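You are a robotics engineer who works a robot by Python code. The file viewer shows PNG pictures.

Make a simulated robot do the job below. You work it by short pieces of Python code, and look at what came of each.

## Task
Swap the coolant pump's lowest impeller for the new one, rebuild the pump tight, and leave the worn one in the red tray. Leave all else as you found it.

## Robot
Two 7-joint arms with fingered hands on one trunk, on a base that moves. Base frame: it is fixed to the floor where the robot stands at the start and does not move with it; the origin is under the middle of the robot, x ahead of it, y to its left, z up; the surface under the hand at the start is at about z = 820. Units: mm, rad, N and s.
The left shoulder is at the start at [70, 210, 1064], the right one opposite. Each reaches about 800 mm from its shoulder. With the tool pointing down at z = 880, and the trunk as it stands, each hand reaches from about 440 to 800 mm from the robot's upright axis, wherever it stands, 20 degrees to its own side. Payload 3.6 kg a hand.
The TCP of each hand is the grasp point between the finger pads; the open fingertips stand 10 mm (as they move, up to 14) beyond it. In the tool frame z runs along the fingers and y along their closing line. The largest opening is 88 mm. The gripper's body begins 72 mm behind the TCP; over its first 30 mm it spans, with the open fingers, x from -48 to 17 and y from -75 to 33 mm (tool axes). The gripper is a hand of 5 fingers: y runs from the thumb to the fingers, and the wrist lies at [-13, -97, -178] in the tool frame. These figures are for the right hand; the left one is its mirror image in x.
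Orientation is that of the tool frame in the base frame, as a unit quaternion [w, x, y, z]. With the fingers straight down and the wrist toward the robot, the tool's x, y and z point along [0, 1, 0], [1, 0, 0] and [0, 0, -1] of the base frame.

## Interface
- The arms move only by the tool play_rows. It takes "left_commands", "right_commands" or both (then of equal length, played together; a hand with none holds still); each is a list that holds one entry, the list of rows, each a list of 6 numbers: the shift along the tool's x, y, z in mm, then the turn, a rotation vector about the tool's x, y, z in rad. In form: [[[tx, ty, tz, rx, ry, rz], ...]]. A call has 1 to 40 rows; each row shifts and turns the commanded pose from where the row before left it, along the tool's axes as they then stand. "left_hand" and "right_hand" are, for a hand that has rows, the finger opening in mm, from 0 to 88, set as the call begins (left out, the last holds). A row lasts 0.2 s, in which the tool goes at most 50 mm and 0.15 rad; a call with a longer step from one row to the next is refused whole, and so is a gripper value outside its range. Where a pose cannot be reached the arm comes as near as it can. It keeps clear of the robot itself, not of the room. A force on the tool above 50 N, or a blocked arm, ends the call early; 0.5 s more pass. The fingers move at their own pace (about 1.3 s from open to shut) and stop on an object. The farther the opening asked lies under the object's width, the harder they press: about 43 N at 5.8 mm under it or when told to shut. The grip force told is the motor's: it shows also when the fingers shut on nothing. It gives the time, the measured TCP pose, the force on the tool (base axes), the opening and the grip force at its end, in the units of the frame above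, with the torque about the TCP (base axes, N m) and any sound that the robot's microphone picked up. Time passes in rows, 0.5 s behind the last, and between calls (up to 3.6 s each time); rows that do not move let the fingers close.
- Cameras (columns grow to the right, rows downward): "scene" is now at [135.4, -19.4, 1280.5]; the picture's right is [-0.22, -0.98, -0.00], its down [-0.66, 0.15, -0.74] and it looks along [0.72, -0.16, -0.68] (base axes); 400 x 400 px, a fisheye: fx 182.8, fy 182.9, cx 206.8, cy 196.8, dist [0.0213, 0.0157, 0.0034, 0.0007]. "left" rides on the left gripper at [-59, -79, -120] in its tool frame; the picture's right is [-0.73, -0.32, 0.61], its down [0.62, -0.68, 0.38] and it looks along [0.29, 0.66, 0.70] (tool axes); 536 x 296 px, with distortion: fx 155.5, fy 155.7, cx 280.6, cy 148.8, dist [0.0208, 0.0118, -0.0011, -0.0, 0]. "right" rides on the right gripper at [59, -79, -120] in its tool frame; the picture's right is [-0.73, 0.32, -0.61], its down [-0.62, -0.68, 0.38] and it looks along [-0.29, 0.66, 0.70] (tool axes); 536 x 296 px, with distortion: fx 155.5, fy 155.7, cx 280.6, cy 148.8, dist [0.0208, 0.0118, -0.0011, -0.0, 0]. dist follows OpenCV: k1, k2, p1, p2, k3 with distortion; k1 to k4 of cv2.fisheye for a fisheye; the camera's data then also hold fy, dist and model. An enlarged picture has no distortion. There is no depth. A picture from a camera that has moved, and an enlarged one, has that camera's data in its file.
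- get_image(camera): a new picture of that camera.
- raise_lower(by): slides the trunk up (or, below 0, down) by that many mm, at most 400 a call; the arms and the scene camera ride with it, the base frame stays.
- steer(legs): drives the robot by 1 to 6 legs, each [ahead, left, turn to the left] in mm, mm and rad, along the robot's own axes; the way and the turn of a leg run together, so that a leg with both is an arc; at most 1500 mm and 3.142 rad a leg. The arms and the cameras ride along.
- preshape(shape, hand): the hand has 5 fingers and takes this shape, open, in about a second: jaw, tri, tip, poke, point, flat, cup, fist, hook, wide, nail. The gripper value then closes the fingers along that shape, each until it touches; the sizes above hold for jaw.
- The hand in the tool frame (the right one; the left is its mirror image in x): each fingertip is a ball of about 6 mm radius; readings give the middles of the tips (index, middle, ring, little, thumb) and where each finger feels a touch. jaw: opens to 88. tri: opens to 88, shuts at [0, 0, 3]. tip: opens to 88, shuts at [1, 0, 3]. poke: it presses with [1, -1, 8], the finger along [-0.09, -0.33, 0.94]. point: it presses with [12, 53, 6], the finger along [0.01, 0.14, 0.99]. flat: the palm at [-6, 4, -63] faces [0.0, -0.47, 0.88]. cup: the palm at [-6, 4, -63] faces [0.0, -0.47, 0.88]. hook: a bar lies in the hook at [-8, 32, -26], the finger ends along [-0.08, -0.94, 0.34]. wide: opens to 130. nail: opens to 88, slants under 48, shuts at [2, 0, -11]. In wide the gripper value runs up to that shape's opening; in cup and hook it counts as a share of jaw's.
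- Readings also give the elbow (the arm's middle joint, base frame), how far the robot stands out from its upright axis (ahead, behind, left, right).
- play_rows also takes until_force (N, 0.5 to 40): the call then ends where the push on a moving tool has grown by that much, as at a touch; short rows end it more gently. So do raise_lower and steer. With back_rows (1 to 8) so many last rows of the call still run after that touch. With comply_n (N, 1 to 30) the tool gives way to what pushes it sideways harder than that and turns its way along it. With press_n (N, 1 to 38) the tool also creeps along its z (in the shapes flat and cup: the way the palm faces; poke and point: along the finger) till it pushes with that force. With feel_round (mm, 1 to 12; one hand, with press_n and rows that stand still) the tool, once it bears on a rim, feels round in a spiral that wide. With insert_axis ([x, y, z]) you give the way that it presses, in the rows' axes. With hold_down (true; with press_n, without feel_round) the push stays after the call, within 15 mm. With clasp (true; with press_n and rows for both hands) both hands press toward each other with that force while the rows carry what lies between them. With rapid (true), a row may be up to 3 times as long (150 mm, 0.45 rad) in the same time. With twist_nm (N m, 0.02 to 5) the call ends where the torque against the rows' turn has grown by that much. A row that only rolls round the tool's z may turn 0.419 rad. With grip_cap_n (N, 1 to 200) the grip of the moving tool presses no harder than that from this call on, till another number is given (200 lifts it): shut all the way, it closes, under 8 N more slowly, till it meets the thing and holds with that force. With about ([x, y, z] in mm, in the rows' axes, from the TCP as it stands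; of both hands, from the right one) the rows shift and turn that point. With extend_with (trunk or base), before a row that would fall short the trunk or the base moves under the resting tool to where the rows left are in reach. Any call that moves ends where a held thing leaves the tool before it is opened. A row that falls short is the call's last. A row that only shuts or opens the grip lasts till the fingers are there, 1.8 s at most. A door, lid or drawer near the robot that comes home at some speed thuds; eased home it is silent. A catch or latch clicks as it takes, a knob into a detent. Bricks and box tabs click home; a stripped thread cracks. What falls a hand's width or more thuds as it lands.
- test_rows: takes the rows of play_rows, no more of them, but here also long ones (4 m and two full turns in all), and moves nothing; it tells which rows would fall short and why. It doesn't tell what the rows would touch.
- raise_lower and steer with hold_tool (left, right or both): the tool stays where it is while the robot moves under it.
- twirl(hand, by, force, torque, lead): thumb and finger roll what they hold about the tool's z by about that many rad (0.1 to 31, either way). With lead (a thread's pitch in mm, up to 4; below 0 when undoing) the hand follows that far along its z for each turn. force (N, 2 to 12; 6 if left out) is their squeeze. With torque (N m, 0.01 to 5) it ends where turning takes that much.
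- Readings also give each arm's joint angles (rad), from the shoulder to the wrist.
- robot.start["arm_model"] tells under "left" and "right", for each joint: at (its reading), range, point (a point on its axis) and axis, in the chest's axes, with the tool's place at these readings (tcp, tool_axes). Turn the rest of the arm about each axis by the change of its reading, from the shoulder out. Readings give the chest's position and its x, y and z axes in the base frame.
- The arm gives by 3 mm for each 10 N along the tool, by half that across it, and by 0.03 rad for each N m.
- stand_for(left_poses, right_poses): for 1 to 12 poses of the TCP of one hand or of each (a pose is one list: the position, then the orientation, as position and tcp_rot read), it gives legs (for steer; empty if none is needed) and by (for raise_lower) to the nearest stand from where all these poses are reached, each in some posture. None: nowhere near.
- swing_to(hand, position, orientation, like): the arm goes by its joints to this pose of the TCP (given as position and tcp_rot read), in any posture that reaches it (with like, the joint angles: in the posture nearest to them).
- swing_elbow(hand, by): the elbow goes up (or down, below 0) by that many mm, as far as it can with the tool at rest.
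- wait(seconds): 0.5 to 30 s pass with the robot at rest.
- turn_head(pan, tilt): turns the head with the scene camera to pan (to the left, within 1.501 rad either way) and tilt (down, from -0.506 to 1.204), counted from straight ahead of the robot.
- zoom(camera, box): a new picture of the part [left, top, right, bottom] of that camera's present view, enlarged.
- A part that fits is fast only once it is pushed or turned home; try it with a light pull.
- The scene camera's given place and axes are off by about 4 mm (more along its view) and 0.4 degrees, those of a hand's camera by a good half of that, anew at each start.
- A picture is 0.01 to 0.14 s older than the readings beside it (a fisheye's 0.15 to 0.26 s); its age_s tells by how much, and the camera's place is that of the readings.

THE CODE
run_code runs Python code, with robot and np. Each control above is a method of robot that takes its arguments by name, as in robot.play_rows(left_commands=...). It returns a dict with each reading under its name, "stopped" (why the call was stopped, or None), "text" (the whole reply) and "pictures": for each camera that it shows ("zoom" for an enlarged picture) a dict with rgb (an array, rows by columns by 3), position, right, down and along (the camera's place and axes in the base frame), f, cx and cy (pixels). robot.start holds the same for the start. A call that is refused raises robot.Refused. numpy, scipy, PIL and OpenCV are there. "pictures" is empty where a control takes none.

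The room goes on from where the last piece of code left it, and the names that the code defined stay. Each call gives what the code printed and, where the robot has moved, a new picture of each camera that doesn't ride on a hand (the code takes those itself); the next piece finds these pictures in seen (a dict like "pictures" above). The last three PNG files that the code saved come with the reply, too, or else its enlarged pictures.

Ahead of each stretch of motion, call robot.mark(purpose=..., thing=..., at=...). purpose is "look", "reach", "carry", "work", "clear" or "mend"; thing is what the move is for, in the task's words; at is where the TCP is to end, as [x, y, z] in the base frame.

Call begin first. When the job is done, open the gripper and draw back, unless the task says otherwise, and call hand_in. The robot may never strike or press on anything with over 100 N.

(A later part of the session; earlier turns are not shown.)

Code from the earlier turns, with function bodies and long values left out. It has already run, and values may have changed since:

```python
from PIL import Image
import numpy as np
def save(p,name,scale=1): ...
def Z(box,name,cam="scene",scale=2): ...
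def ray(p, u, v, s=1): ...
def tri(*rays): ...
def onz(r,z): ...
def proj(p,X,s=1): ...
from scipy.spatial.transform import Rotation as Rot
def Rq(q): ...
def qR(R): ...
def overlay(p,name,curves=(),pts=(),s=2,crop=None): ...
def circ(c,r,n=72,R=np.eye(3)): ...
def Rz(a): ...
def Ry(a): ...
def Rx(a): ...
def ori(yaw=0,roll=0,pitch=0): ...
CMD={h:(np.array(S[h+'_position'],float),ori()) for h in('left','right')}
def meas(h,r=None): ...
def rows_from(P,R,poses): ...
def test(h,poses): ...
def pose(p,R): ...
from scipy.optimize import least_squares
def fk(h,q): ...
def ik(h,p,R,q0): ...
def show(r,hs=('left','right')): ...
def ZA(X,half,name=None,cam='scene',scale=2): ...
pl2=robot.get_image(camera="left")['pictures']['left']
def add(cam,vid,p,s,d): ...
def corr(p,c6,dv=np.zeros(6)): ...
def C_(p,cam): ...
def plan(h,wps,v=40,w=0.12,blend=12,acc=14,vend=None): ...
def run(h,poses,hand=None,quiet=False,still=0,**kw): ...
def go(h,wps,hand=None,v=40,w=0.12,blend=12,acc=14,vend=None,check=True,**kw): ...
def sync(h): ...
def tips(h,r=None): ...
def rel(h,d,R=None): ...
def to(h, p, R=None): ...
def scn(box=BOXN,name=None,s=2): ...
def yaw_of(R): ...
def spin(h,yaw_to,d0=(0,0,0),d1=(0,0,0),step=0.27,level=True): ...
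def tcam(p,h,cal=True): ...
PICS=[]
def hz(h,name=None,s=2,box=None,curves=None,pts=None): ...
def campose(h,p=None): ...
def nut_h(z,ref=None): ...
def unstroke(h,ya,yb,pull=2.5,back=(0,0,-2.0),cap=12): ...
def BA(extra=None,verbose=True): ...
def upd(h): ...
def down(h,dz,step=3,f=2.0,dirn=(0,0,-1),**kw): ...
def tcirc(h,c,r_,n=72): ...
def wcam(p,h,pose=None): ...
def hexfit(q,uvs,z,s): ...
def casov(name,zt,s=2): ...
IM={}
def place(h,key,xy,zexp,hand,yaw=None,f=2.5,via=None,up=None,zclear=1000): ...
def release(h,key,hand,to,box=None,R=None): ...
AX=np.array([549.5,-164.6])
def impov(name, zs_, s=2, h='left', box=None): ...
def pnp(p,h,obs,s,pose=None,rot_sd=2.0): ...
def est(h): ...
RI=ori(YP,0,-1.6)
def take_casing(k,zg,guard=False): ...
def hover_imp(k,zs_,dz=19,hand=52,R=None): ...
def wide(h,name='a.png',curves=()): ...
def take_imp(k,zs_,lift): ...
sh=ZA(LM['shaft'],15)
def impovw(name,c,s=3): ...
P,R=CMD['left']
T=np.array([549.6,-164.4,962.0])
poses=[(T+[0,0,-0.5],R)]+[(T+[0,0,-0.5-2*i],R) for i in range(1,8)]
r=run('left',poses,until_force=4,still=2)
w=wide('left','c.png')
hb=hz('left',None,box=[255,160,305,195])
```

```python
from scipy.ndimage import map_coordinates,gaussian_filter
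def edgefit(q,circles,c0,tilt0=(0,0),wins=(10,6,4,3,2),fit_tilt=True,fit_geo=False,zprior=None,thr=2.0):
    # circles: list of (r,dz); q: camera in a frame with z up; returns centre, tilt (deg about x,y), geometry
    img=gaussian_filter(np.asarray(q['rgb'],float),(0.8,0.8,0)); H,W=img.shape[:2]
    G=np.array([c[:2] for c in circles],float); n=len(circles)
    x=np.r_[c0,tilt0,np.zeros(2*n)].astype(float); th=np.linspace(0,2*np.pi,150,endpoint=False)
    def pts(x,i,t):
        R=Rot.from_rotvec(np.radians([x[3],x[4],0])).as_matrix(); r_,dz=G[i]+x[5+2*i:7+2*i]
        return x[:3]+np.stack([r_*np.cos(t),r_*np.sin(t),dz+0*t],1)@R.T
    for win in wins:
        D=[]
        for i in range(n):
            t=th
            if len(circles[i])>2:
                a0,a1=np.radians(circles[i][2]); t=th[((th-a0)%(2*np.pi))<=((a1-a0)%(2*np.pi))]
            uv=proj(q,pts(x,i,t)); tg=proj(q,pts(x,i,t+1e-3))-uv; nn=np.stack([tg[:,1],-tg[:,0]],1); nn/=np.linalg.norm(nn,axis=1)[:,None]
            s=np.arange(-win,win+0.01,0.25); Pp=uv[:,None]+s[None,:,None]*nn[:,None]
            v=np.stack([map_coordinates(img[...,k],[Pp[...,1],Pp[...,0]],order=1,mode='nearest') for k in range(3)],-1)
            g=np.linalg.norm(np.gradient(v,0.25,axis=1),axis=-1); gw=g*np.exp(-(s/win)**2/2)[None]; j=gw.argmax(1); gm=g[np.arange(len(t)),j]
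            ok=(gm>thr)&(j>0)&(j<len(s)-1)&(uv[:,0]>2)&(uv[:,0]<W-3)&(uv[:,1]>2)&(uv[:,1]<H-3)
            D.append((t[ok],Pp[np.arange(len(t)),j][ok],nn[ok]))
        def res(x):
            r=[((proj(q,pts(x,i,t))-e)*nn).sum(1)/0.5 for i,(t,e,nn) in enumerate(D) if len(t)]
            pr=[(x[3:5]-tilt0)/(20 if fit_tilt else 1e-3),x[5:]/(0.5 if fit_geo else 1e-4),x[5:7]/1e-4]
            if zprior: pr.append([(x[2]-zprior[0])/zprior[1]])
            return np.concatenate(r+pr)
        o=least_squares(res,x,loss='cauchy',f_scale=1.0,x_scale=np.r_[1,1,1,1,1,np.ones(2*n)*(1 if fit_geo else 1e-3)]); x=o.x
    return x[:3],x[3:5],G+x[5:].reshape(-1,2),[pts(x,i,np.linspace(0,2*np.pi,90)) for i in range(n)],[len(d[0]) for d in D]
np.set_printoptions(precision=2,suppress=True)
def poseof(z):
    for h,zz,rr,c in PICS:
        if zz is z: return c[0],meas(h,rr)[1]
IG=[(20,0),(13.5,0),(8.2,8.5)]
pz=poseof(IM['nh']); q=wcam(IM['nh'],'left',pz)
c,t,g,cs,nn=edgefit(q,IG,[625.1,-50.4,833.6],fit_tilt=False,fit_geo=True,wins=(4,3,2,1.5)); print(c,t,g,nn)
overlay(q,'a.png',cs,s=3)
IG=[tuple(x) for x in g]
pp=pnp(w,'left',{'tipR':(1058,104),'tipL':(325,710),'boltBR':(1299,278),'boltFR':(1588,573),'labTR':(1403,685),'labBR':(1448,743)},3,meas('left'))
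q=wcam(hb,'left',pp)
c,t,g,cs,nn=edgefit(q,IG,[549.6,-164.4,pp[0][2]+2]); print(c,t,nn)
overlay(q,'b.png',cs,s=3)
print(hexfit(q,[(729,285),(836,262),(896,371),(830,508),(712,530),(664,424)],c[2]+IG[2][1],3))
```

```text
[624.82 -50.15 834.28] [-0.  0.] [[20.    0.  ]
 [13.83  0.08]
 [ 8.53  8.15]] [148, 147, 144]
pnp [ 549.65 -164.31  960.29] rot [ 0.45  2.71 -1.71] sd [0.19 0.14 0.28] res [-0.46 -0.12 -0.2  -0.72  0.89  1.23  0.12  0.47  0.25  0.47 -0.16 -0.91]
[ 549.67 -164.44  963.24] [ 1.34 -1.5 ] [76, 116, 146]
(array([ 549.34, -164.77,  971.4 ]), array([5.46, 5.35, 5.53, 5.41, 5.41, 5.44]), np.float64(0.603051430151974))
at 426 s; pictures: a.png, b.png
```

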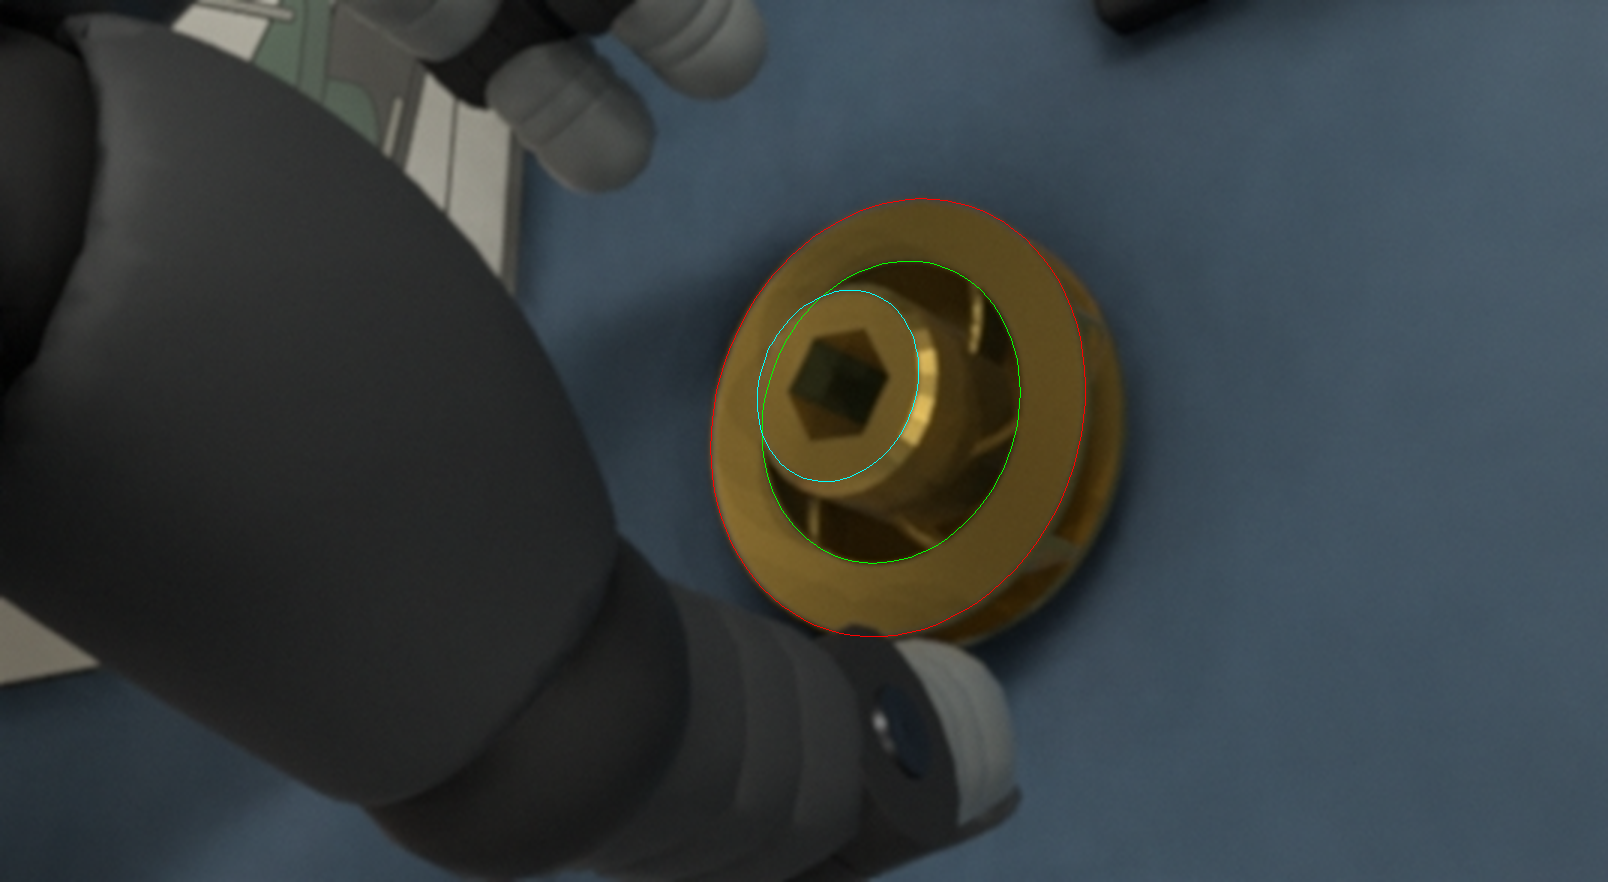

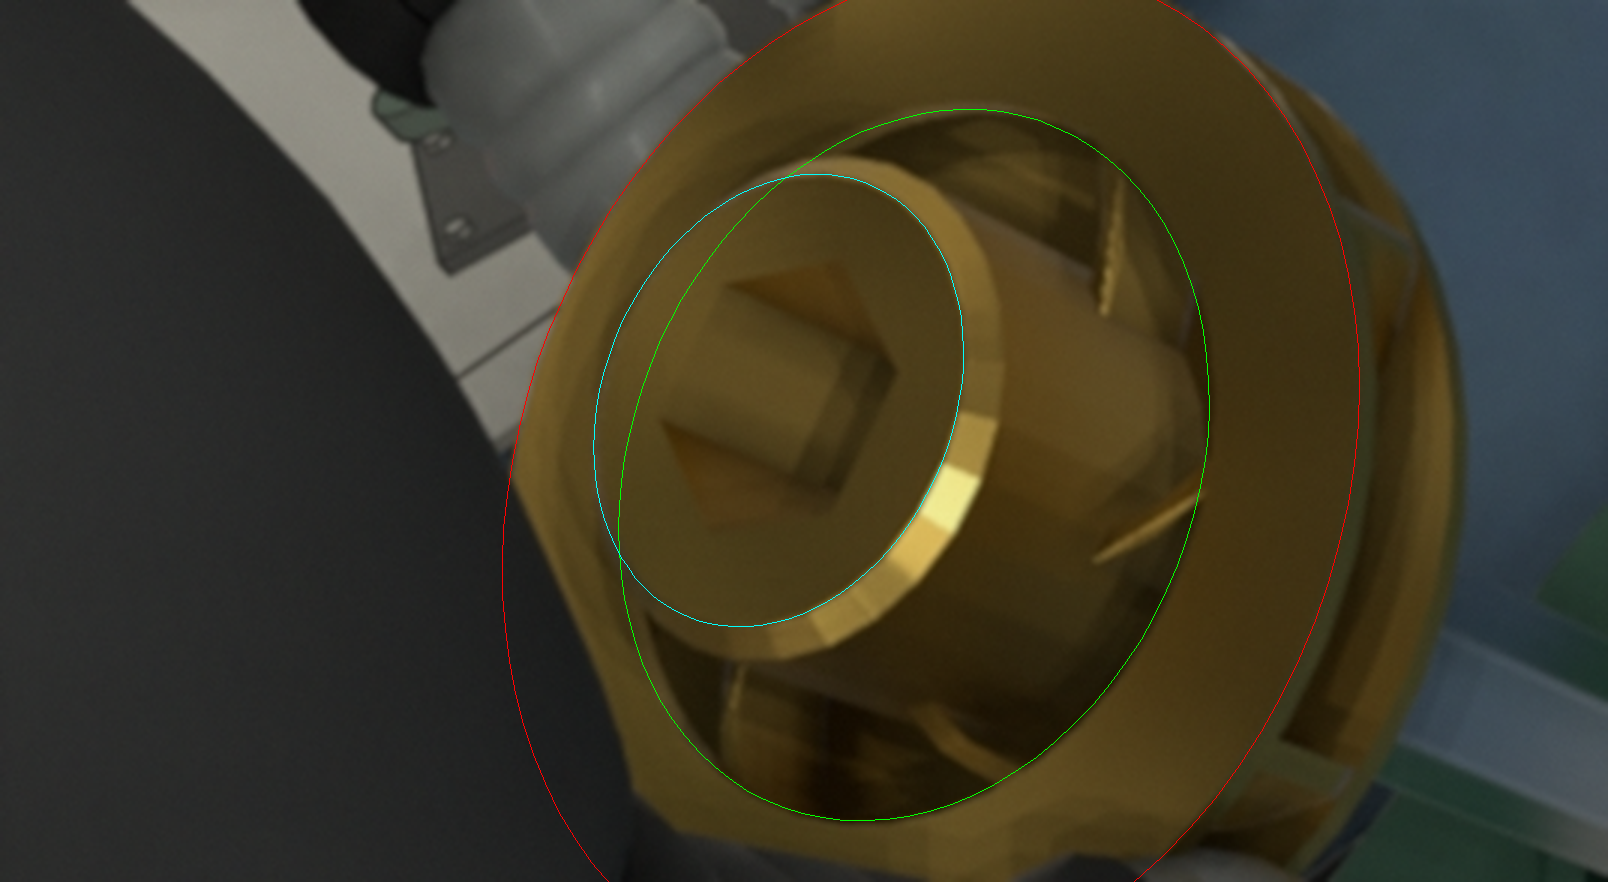

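```python
u,v=proj(wcam(pl2,'left',pp),np.array([*AX,885.]))
sb=hz('left',None,box=[int(u-22),int(v-12),int(u+22),int(v+12)])
q=wcam(sb,'left',pp)
im=Image.fromarray(np.clip(np.asarray(sb['rgb'],float)*2.2,0,255).astype(np.uint8)); sb2=dict(q); sb2['rgb']=np.asarray(im)
overlay(sb2,'a.png',[circ([*AX,869],5.2,6),circ([*AX,900],5.2,6)],s=3)
qs=C_(sh,'scene'); X=onz(ray(qs,577,592,3),954.8)
overlay(qs,'b.png',[circ(X,3.9,6),circ(X-[0,0,1.5],5.2,6)],s=12,crop=[2000,2100,2650,2700])
overlay(qs,'c.png',[],s=12,crop=[2000,2100,2650,2700])
```

```text
at 426 s; pictures: a.png, b.png, c.png
```

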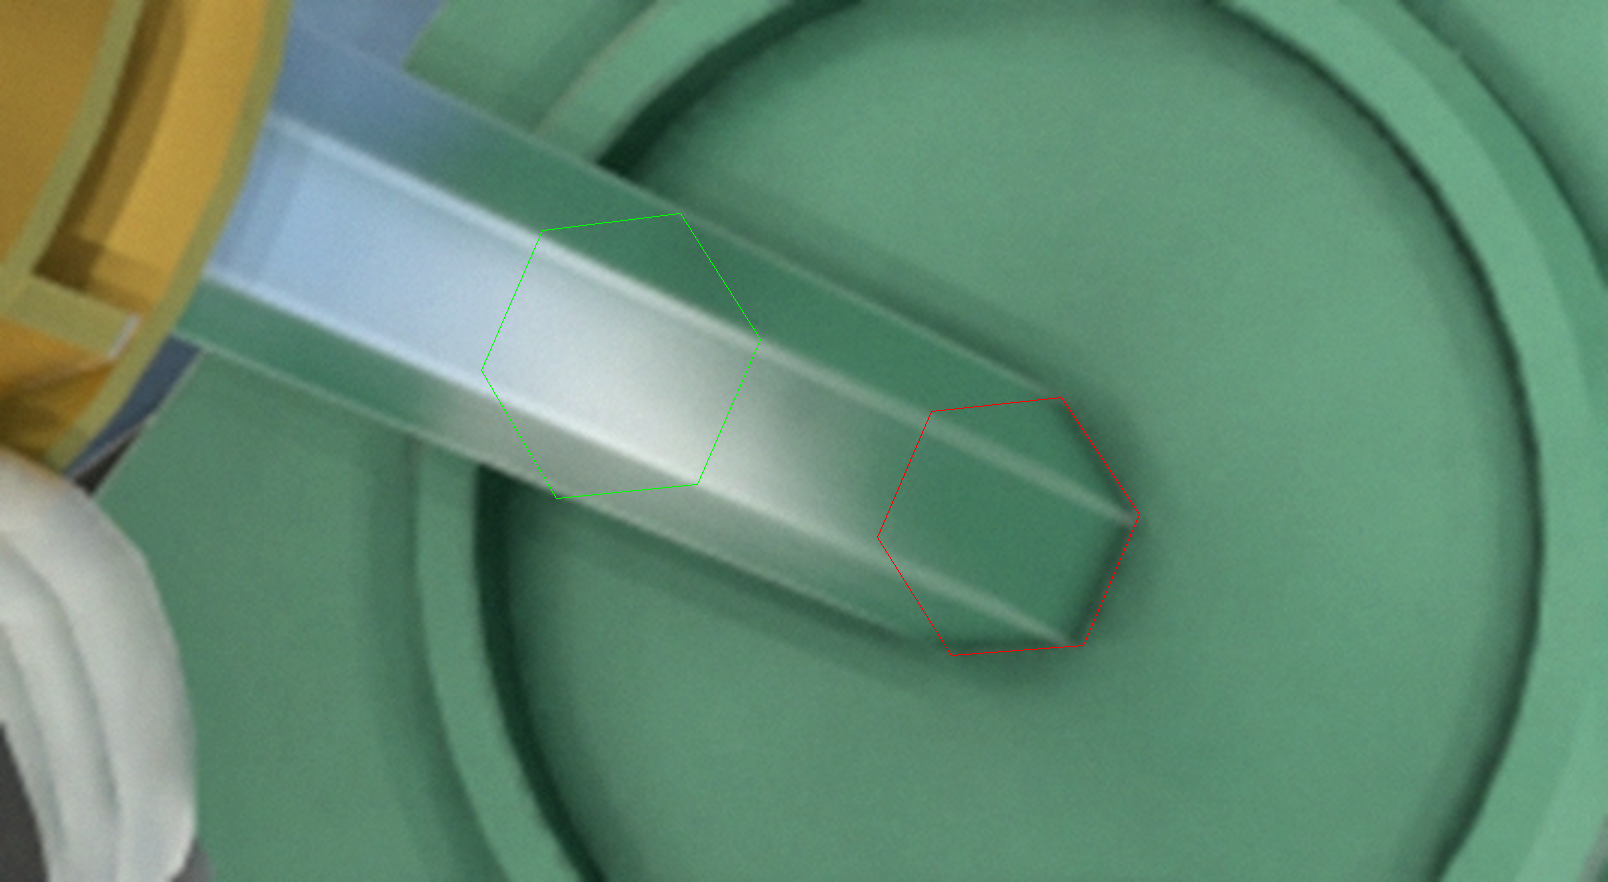

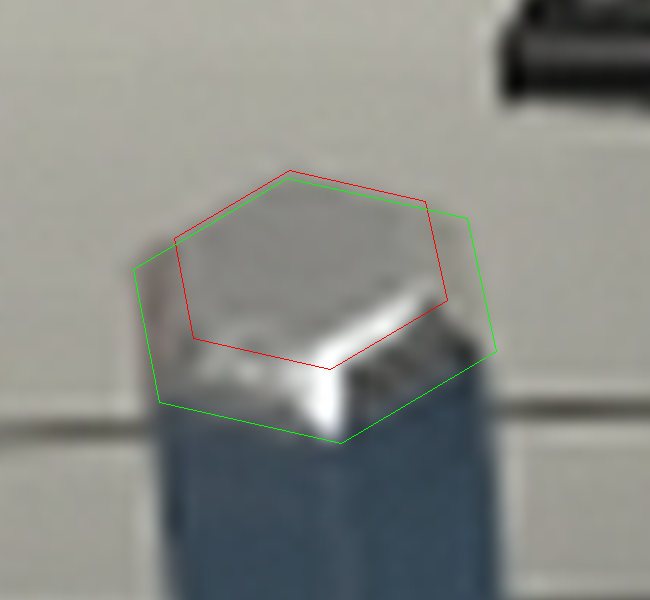

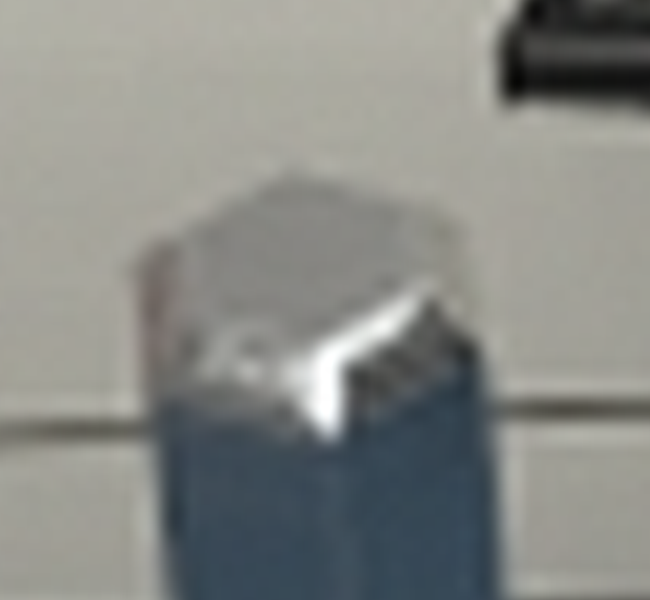

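```python
CMD['left']=(np.array([549.6,-164.35,960.4]),CMD['left'][1])
P,R=CMD['left']; dR=Rot.from_rotvec(np.radians([-1.0,1.2,-3.0])).as_matrix(); piv=np.array([549.6,-164.4,953.5])
T=piv+dR@(P-piv); R2=dR@R
poses=[(T,R2),(T,R2)]+[(T+[0,0,-1.8*i],R2) for i in range(1,9)]
r=run('left',poses,until_force=4,still=2)
IM['nc']=impov('a.png',-3,s=2)
```

```text
t 427.4 stopped: stopped in row 5 (left hand): the force on the tool changed by as much as was asked; the commanded pose now lies on the row's line, as far along as the tool got
left [ 548.5 -164.2  958.6] dev [0. 0. 0.] rot [0. 0. 0.] F [0.7, 1.1, -0.4] T [0.03, -0.03, 0.01] w 32.1 gf 8.3
  | left_fingertips: [[-8.2, 22.5, 3.1], [8.8, 21.9, 4.0], [21.1, -4.4, -54.7], [31.5, -3.9, -58.6], [0.3, -24.3, 1.6]]
  | left_touch: [[-7.6, 18.1, 3.0], [6.6, 17.4, 3.4], -, -, [-1.4, -19.9, 2.1]]
  | left joints allow a turn about the tool's z of: [2.269, -1.047]
  | stopped in row 5 (left hand): the force on the tool changed by as much as was asked; the commanded pose now lies on the row's line, as far along as the tool got
at 427 s; pictures: scene, a.png
```

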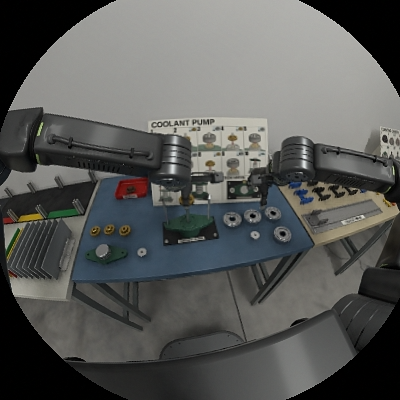

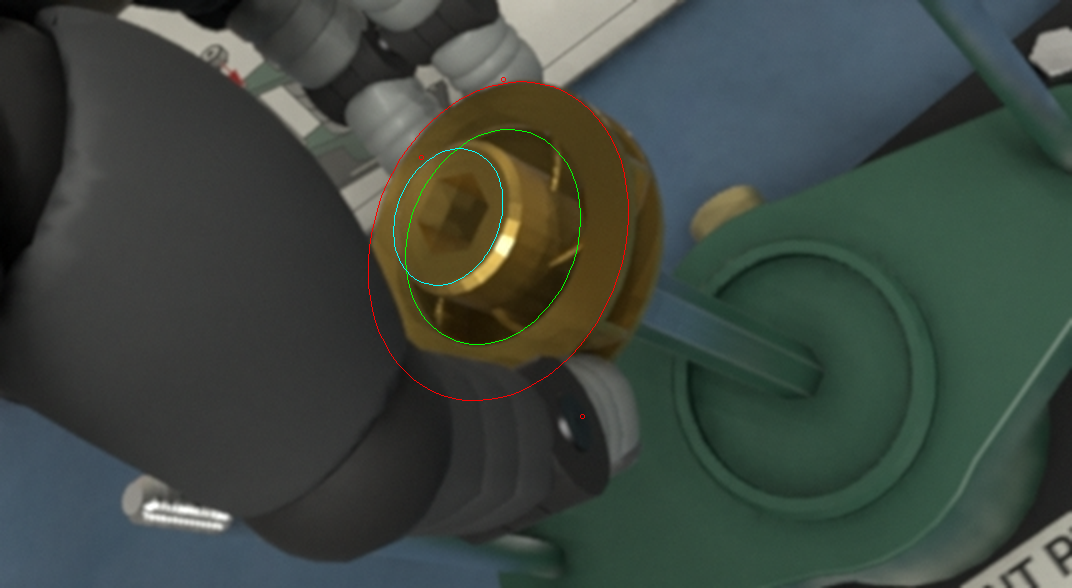

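```python
CMD['left']=(np.array([T[0],T[1],est('left')[2]]),R2); print(CMD['left'][0])
w=wide('left','c.png')
HBZ=[252,158,314,202]
hb=hz('left',None,box=HBZ); save(hb,'a.png',3)
q=wcam(hb,'left',(CMD['left'][0],meas('left')[1]))
c,t,g,cs,nn=edgefit(q,IG,[549.6,-164.4,CMD['left'][0][2]+3]); print(c,t,nn)
overlay(q,'b.png',cs,s=2)
```

```text
[ 549.75 -164.23  959.97]
{'shaft': (723, 477), 'tipL': (320, 729), 'tipR': (1048, 91), 'boltBR': (1263, 278), 'labTR': (1381, 671), 'labBR': (1427, 723), 'boltFR': (1554, 552)}
[ 549.73 -164.56  962.96] [-0.45  0.13] [101, 121, 146]
at 427 s; pictures: c.png, a.png, b.png
```

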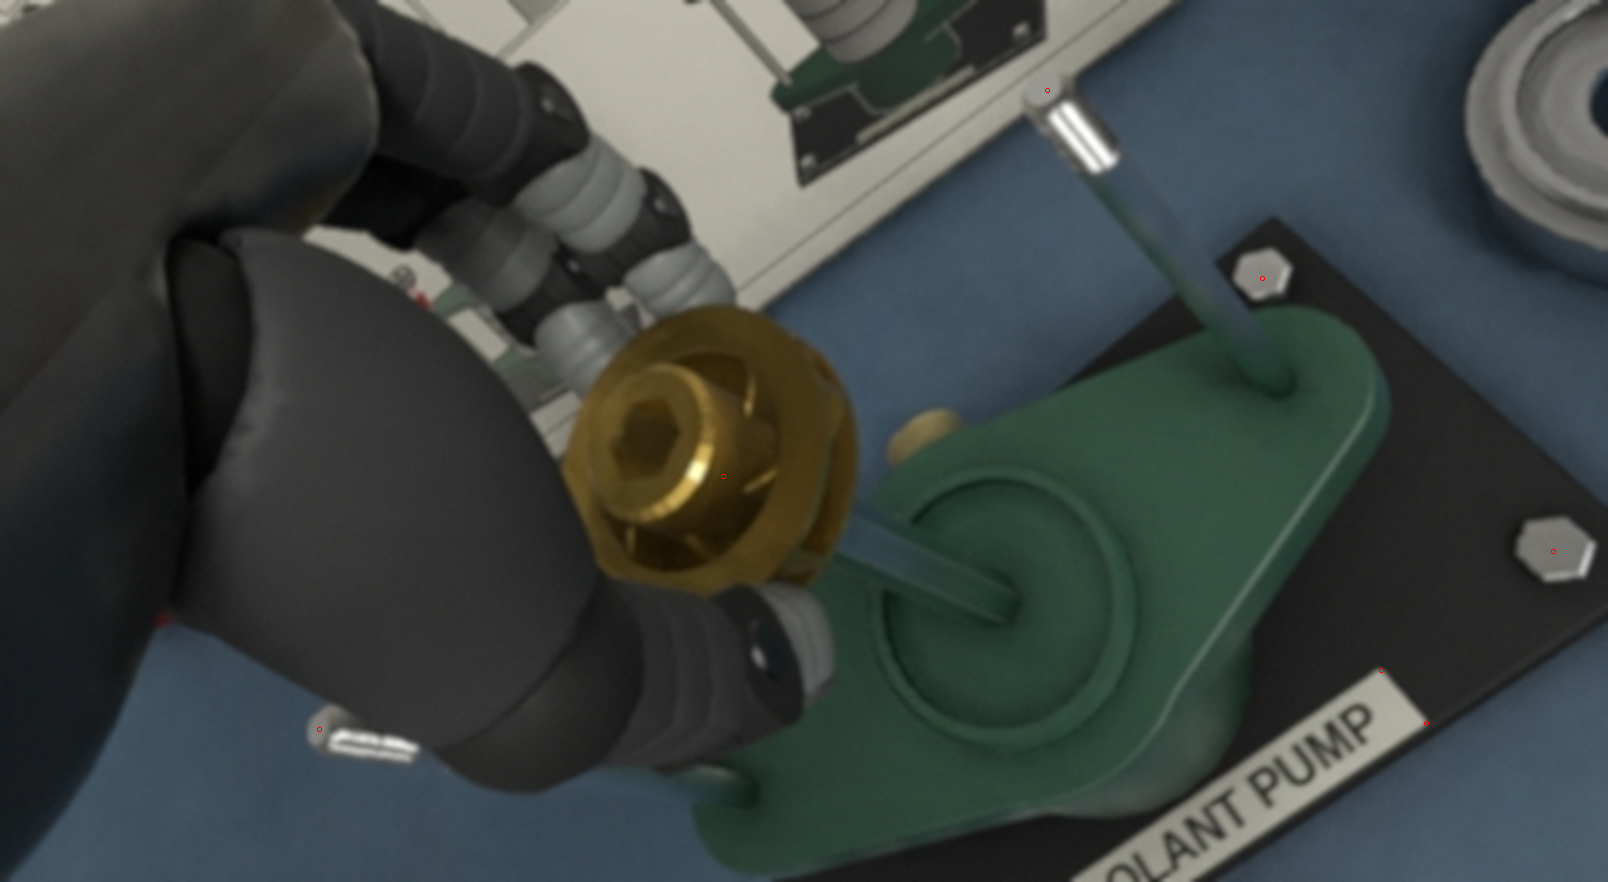

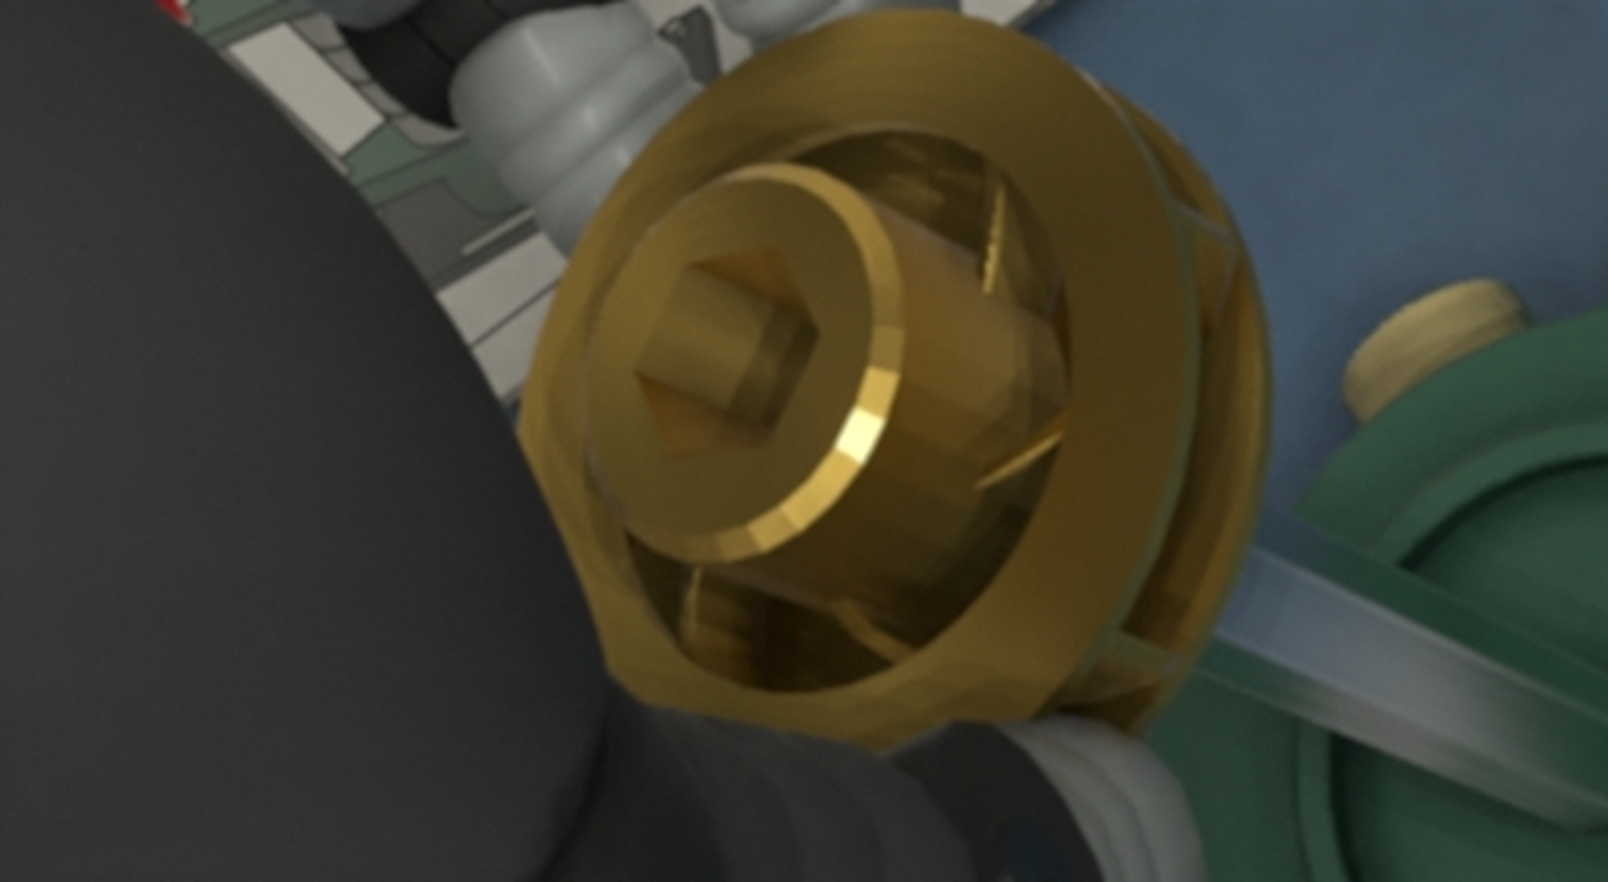

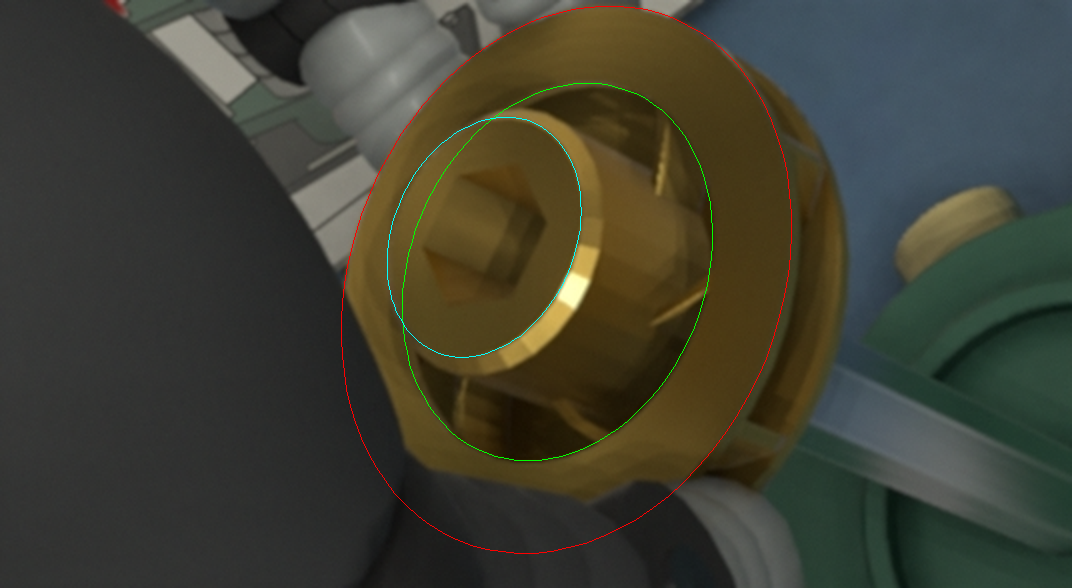

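```python
robot.mark(purpose="work",thing="new impeller",at=[AX[0],AX[1],886])
P,R=CMD['left']
poses=[(P,Rz(a)@R) for a in(0,-3,-6,-8,-4,0,4,8,4,0)]
r=run('left',poses,hand=0,press_n=3,grip_cap_n=11)
CMD['left']=(np.array([P[0],P[1],est('left')[2]]),R); print(CMD['left'][0])
hb=hz('left',None,box=HBZ)
q=wcam(hb,'left',(CMD['left'][0],meas('left')[1]))
c,t,g,cs,nn=edgefit(q,IG,[549.6,-164.4,CMD['left'][0][2]+3]); print(c,t,nn)
overlay(q,'b.png',cs,s=2)
```

```text
t 429.9 stopped: None
left [ 548.6 -164.8  953.8] dev [0. 0. 0.] rot [0. 0. 0.] F [2.2, 1.7, -0.5] T [0.02, -0.01, 0.04] w 31.0 gf 11.0
  | left_fingertips: [[-8.2, 22.5, 3.1], [8.8, 21.9, 4.0], [21.1, -4.4, -54.7], [31.5, -3.9, -58.6], [0.1, -23.2, 1.8]]
  | left_touch: [[-7.1, 18.7, 4.3], [6.4, 18.3, 3.5], -, -, [-1.3, -19.3, 1.8]]
  | left joints allow a turn about the tool's z of: [2.269, -1.047]
[ 549.75 -164.23  955.62]
[ 550.03 -164.64  958.81] [0.14 0.38] [89, 124, 147]
at 430 s; pictures: scene, b.png
```

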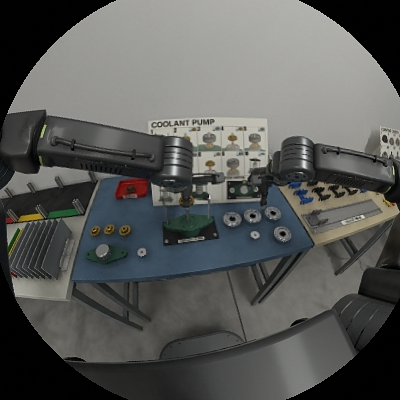

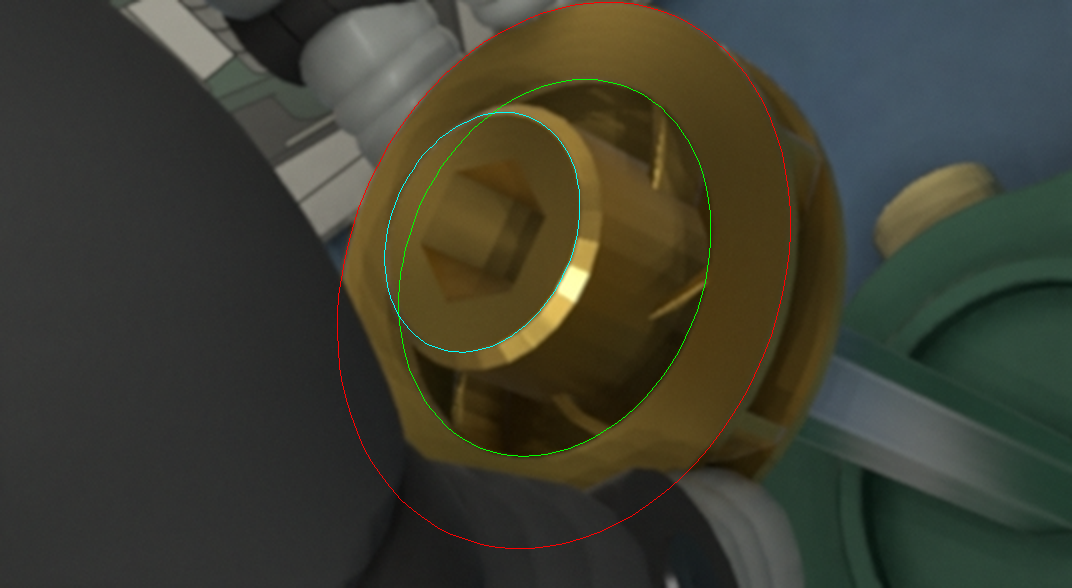

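```python
P,R=CMD['left']; T=P+[0.7,0.7,0]
poses=[(T,R)]+[(T+[0,0,-2.5*i],R) for i in range(1,9)]
r=run('left',poses,until_force=6,still=3)
hb=hz('left','b.png',box=HBZ)
```

```text
t 432.5 stopped: None
left [ 550.2 -163.5  934.1] dev [-0.25  0.03 -1.52] rot [0.2 0.4 0.1] F [-0.3, 1.4, -0.9] T [-0.04, -0.01, 0.0] w 30.6 gf 11.1
  | left_mean force: [-0.08, 0.08, -0.73]
  | left_fingertips: [[-8.2, 22.5, 3.1], [7.6, 21.2, 4.4], [21.1, -4.4, -54.7], [31.5, -3.9, -58.6], [-0.3, -24.0, 3.0]]
  | left_touch: [[-7.6, 17.4, 2.7], [6.1, 18.7, 4.7], -, -, [-1.2, -19.8, 3.1]]
  | left joints allow a turn about the tool's z of: [2.269, -1.047]
at 433 s; pictures: scene, b.png
```

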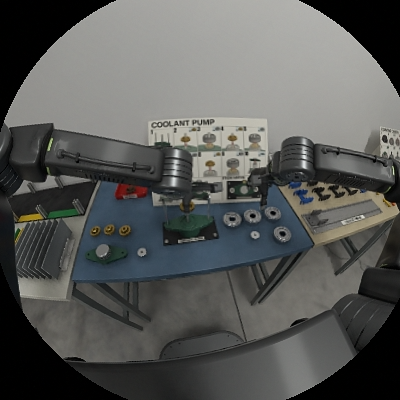

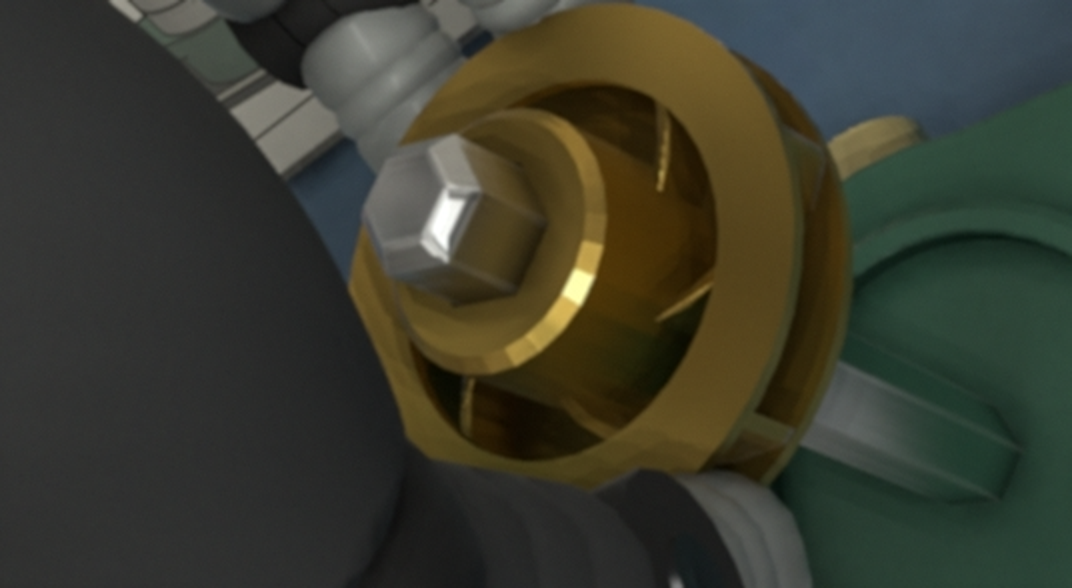

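```python
w=wide('left','c.png')
REF={'w':w,'hb':hb,'pose':(CMD['left'][0].copy(),meas('left')[1])}
P,R=CMD['left']
r=down('left',P[2]-886.0,step=5,f=4,still=2)
hb2=hz('left','b.png',box=HBZ)
```

```text
{'shaft': (609, 421), 'tipL': (158, 706), 'tipR': (959, -36), 'boltBR': (1235, 230), 'labTR': (1359, 649), 'labBR': (1408, 705), 'boltFR': (1547, 517)}
t 435.1 stopped: None
left [ 549.7 -163.6  883.1] dev [-0.75 -0.07 -2.9 ] rot [0.2 0.4 0.2] F [-0.5, -0.7, -0.4] T [-0.01, 0.01, -0.03] w 30.5 gf 10.9
  | left_mean force: [0.45, 0.24, -0.62]
  | left_fingertips: [[-8.2, 22.5, 3.1], [7.6, 21.2, 4.4], [21.1, -4.4, -54.7], [31.5, -3.9, -58.6], [-0.3, -24.0, 3.0]]
  | left_touch: [[-6.2, 18.2, 2.9], [6.0, 17.0, 4.1], -, -, [-0.6, -20.2, 2.8]]
  | left joints allow a turn about the tool's z of: [0.873, -1.222]
at 435 s; pictures: scene, c.png, b.png
```

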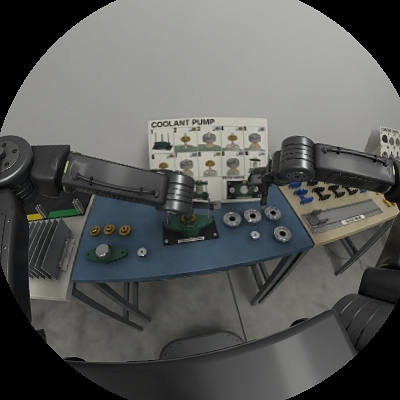

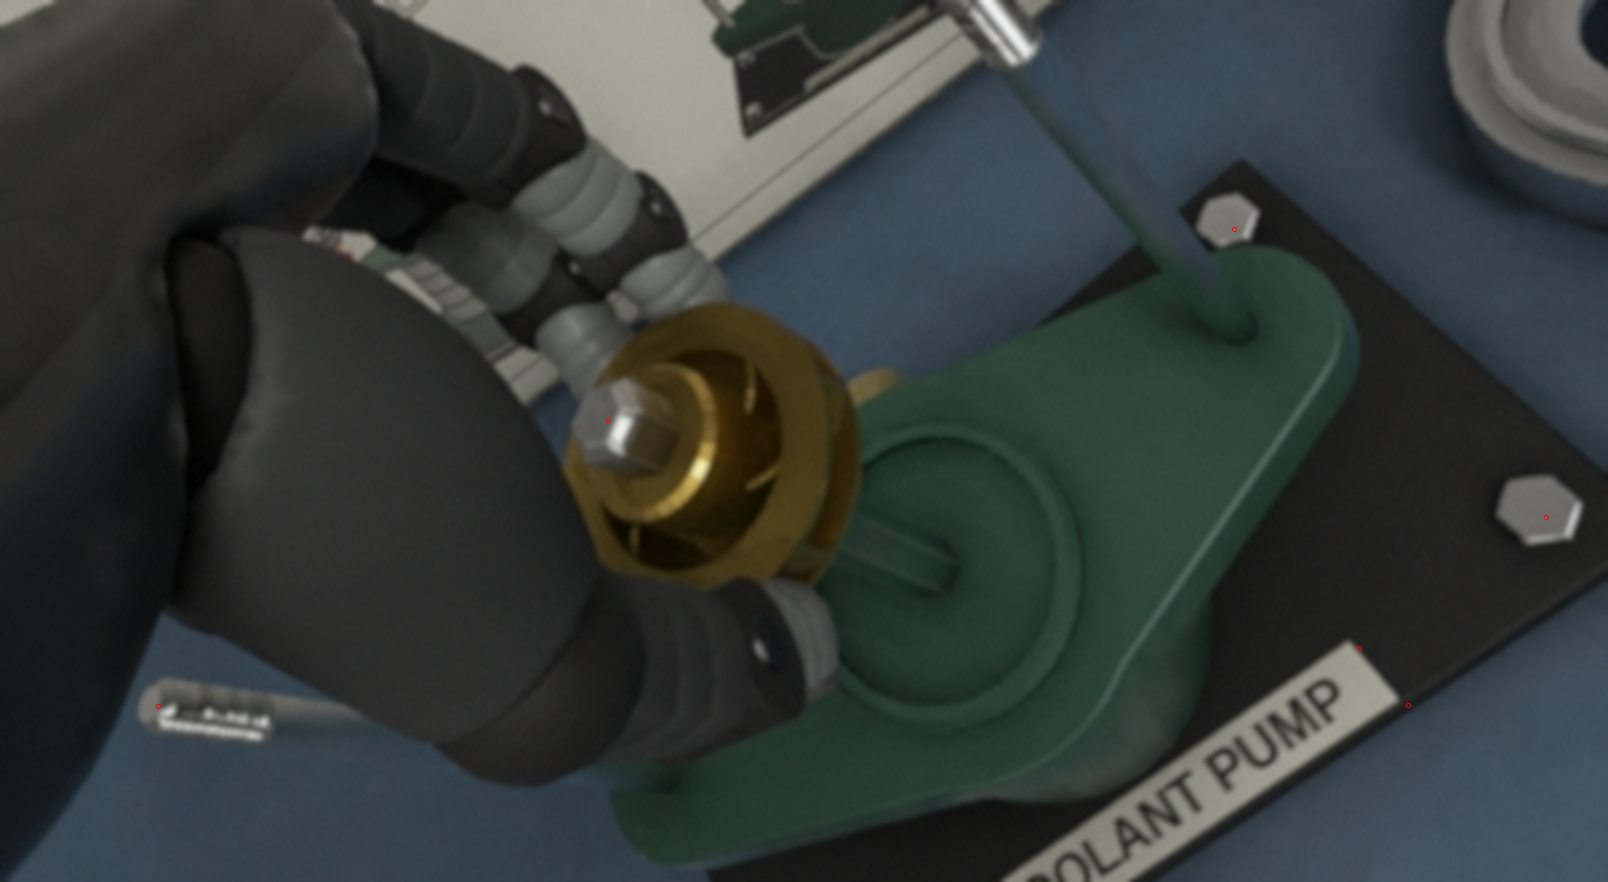

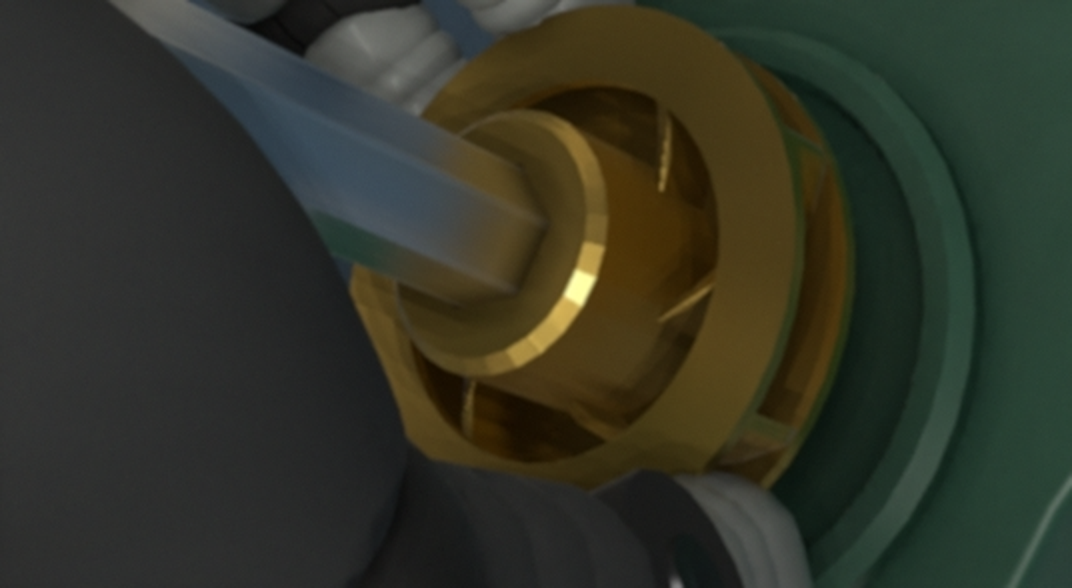

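```python
pp=pnp(REF['w'],'left',{'shaft':(600,420),'tipL':(150,705),'boltBR':(1227,219),'boltFR':(1538,508),'labTR':(1350,641),'labBR':(1399,699)},3,REF['pose'])
q=wcam(REF['hb'],'left',pp); c,t,g,cs,nn=edgefit(q,IG,[549.6,-164.4,pp[0][2]+3]); print('on-shaft reference',c,t,nn)
robot.mark(purpose="clear",thing="new impeller",at=[575,40,940])
r=run('left',[],hand=54,still=2,quiet=True); print([l for l in r['text'].split('\n') if 'sound' in l or 'heard' in l])
hb3=hz('left','b.png',box=HBZ)
q=wcam(hb3,'left',(CMD['left'][0],meas('left')[1])); c,t,g,cs,nn=edgefit(q,IG,[550.3,-163.8,880.5]); print(c,t,nn)
P,R=CMD['left']
r=go('left',[((P[0],P[1],990),R),((560,-60,1003),RI),((583,45,940),RI),((583,45,900),RI)],blend=14,quiet=True); print(upd('left'))
zp=ZA((AX[0],AX[1],885),16)
c=lambda z,r_: circ([AX[0],AX[1],z],r_)
overlay(C_(zp,'scene'),'c.png',[c(888.5,8.3),c(880,20),c(872,23)[15:57]],s=3)
```

```text
pnp [ 549.82 -163.96  934.75] rot [0.82 1.15 0.04] sd [0.18 0.17 0.24] res [-0.26 -0.69 -0.19  0.24  0.33  1.71 -0.24  0.64  0.39 -0.23  0.22 -1.21]
on-shaft reference [ 549.67 -164.62  937.81] [-0.73  0.53] [96, 142, 134]
[]
[ 550.24 -164.28  881.73] [-0.07 -0.12] [134, 128, 124]
[-0.45  0.42 -1.24]
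at 440 s; pictures: scene, b.png, c.png
```

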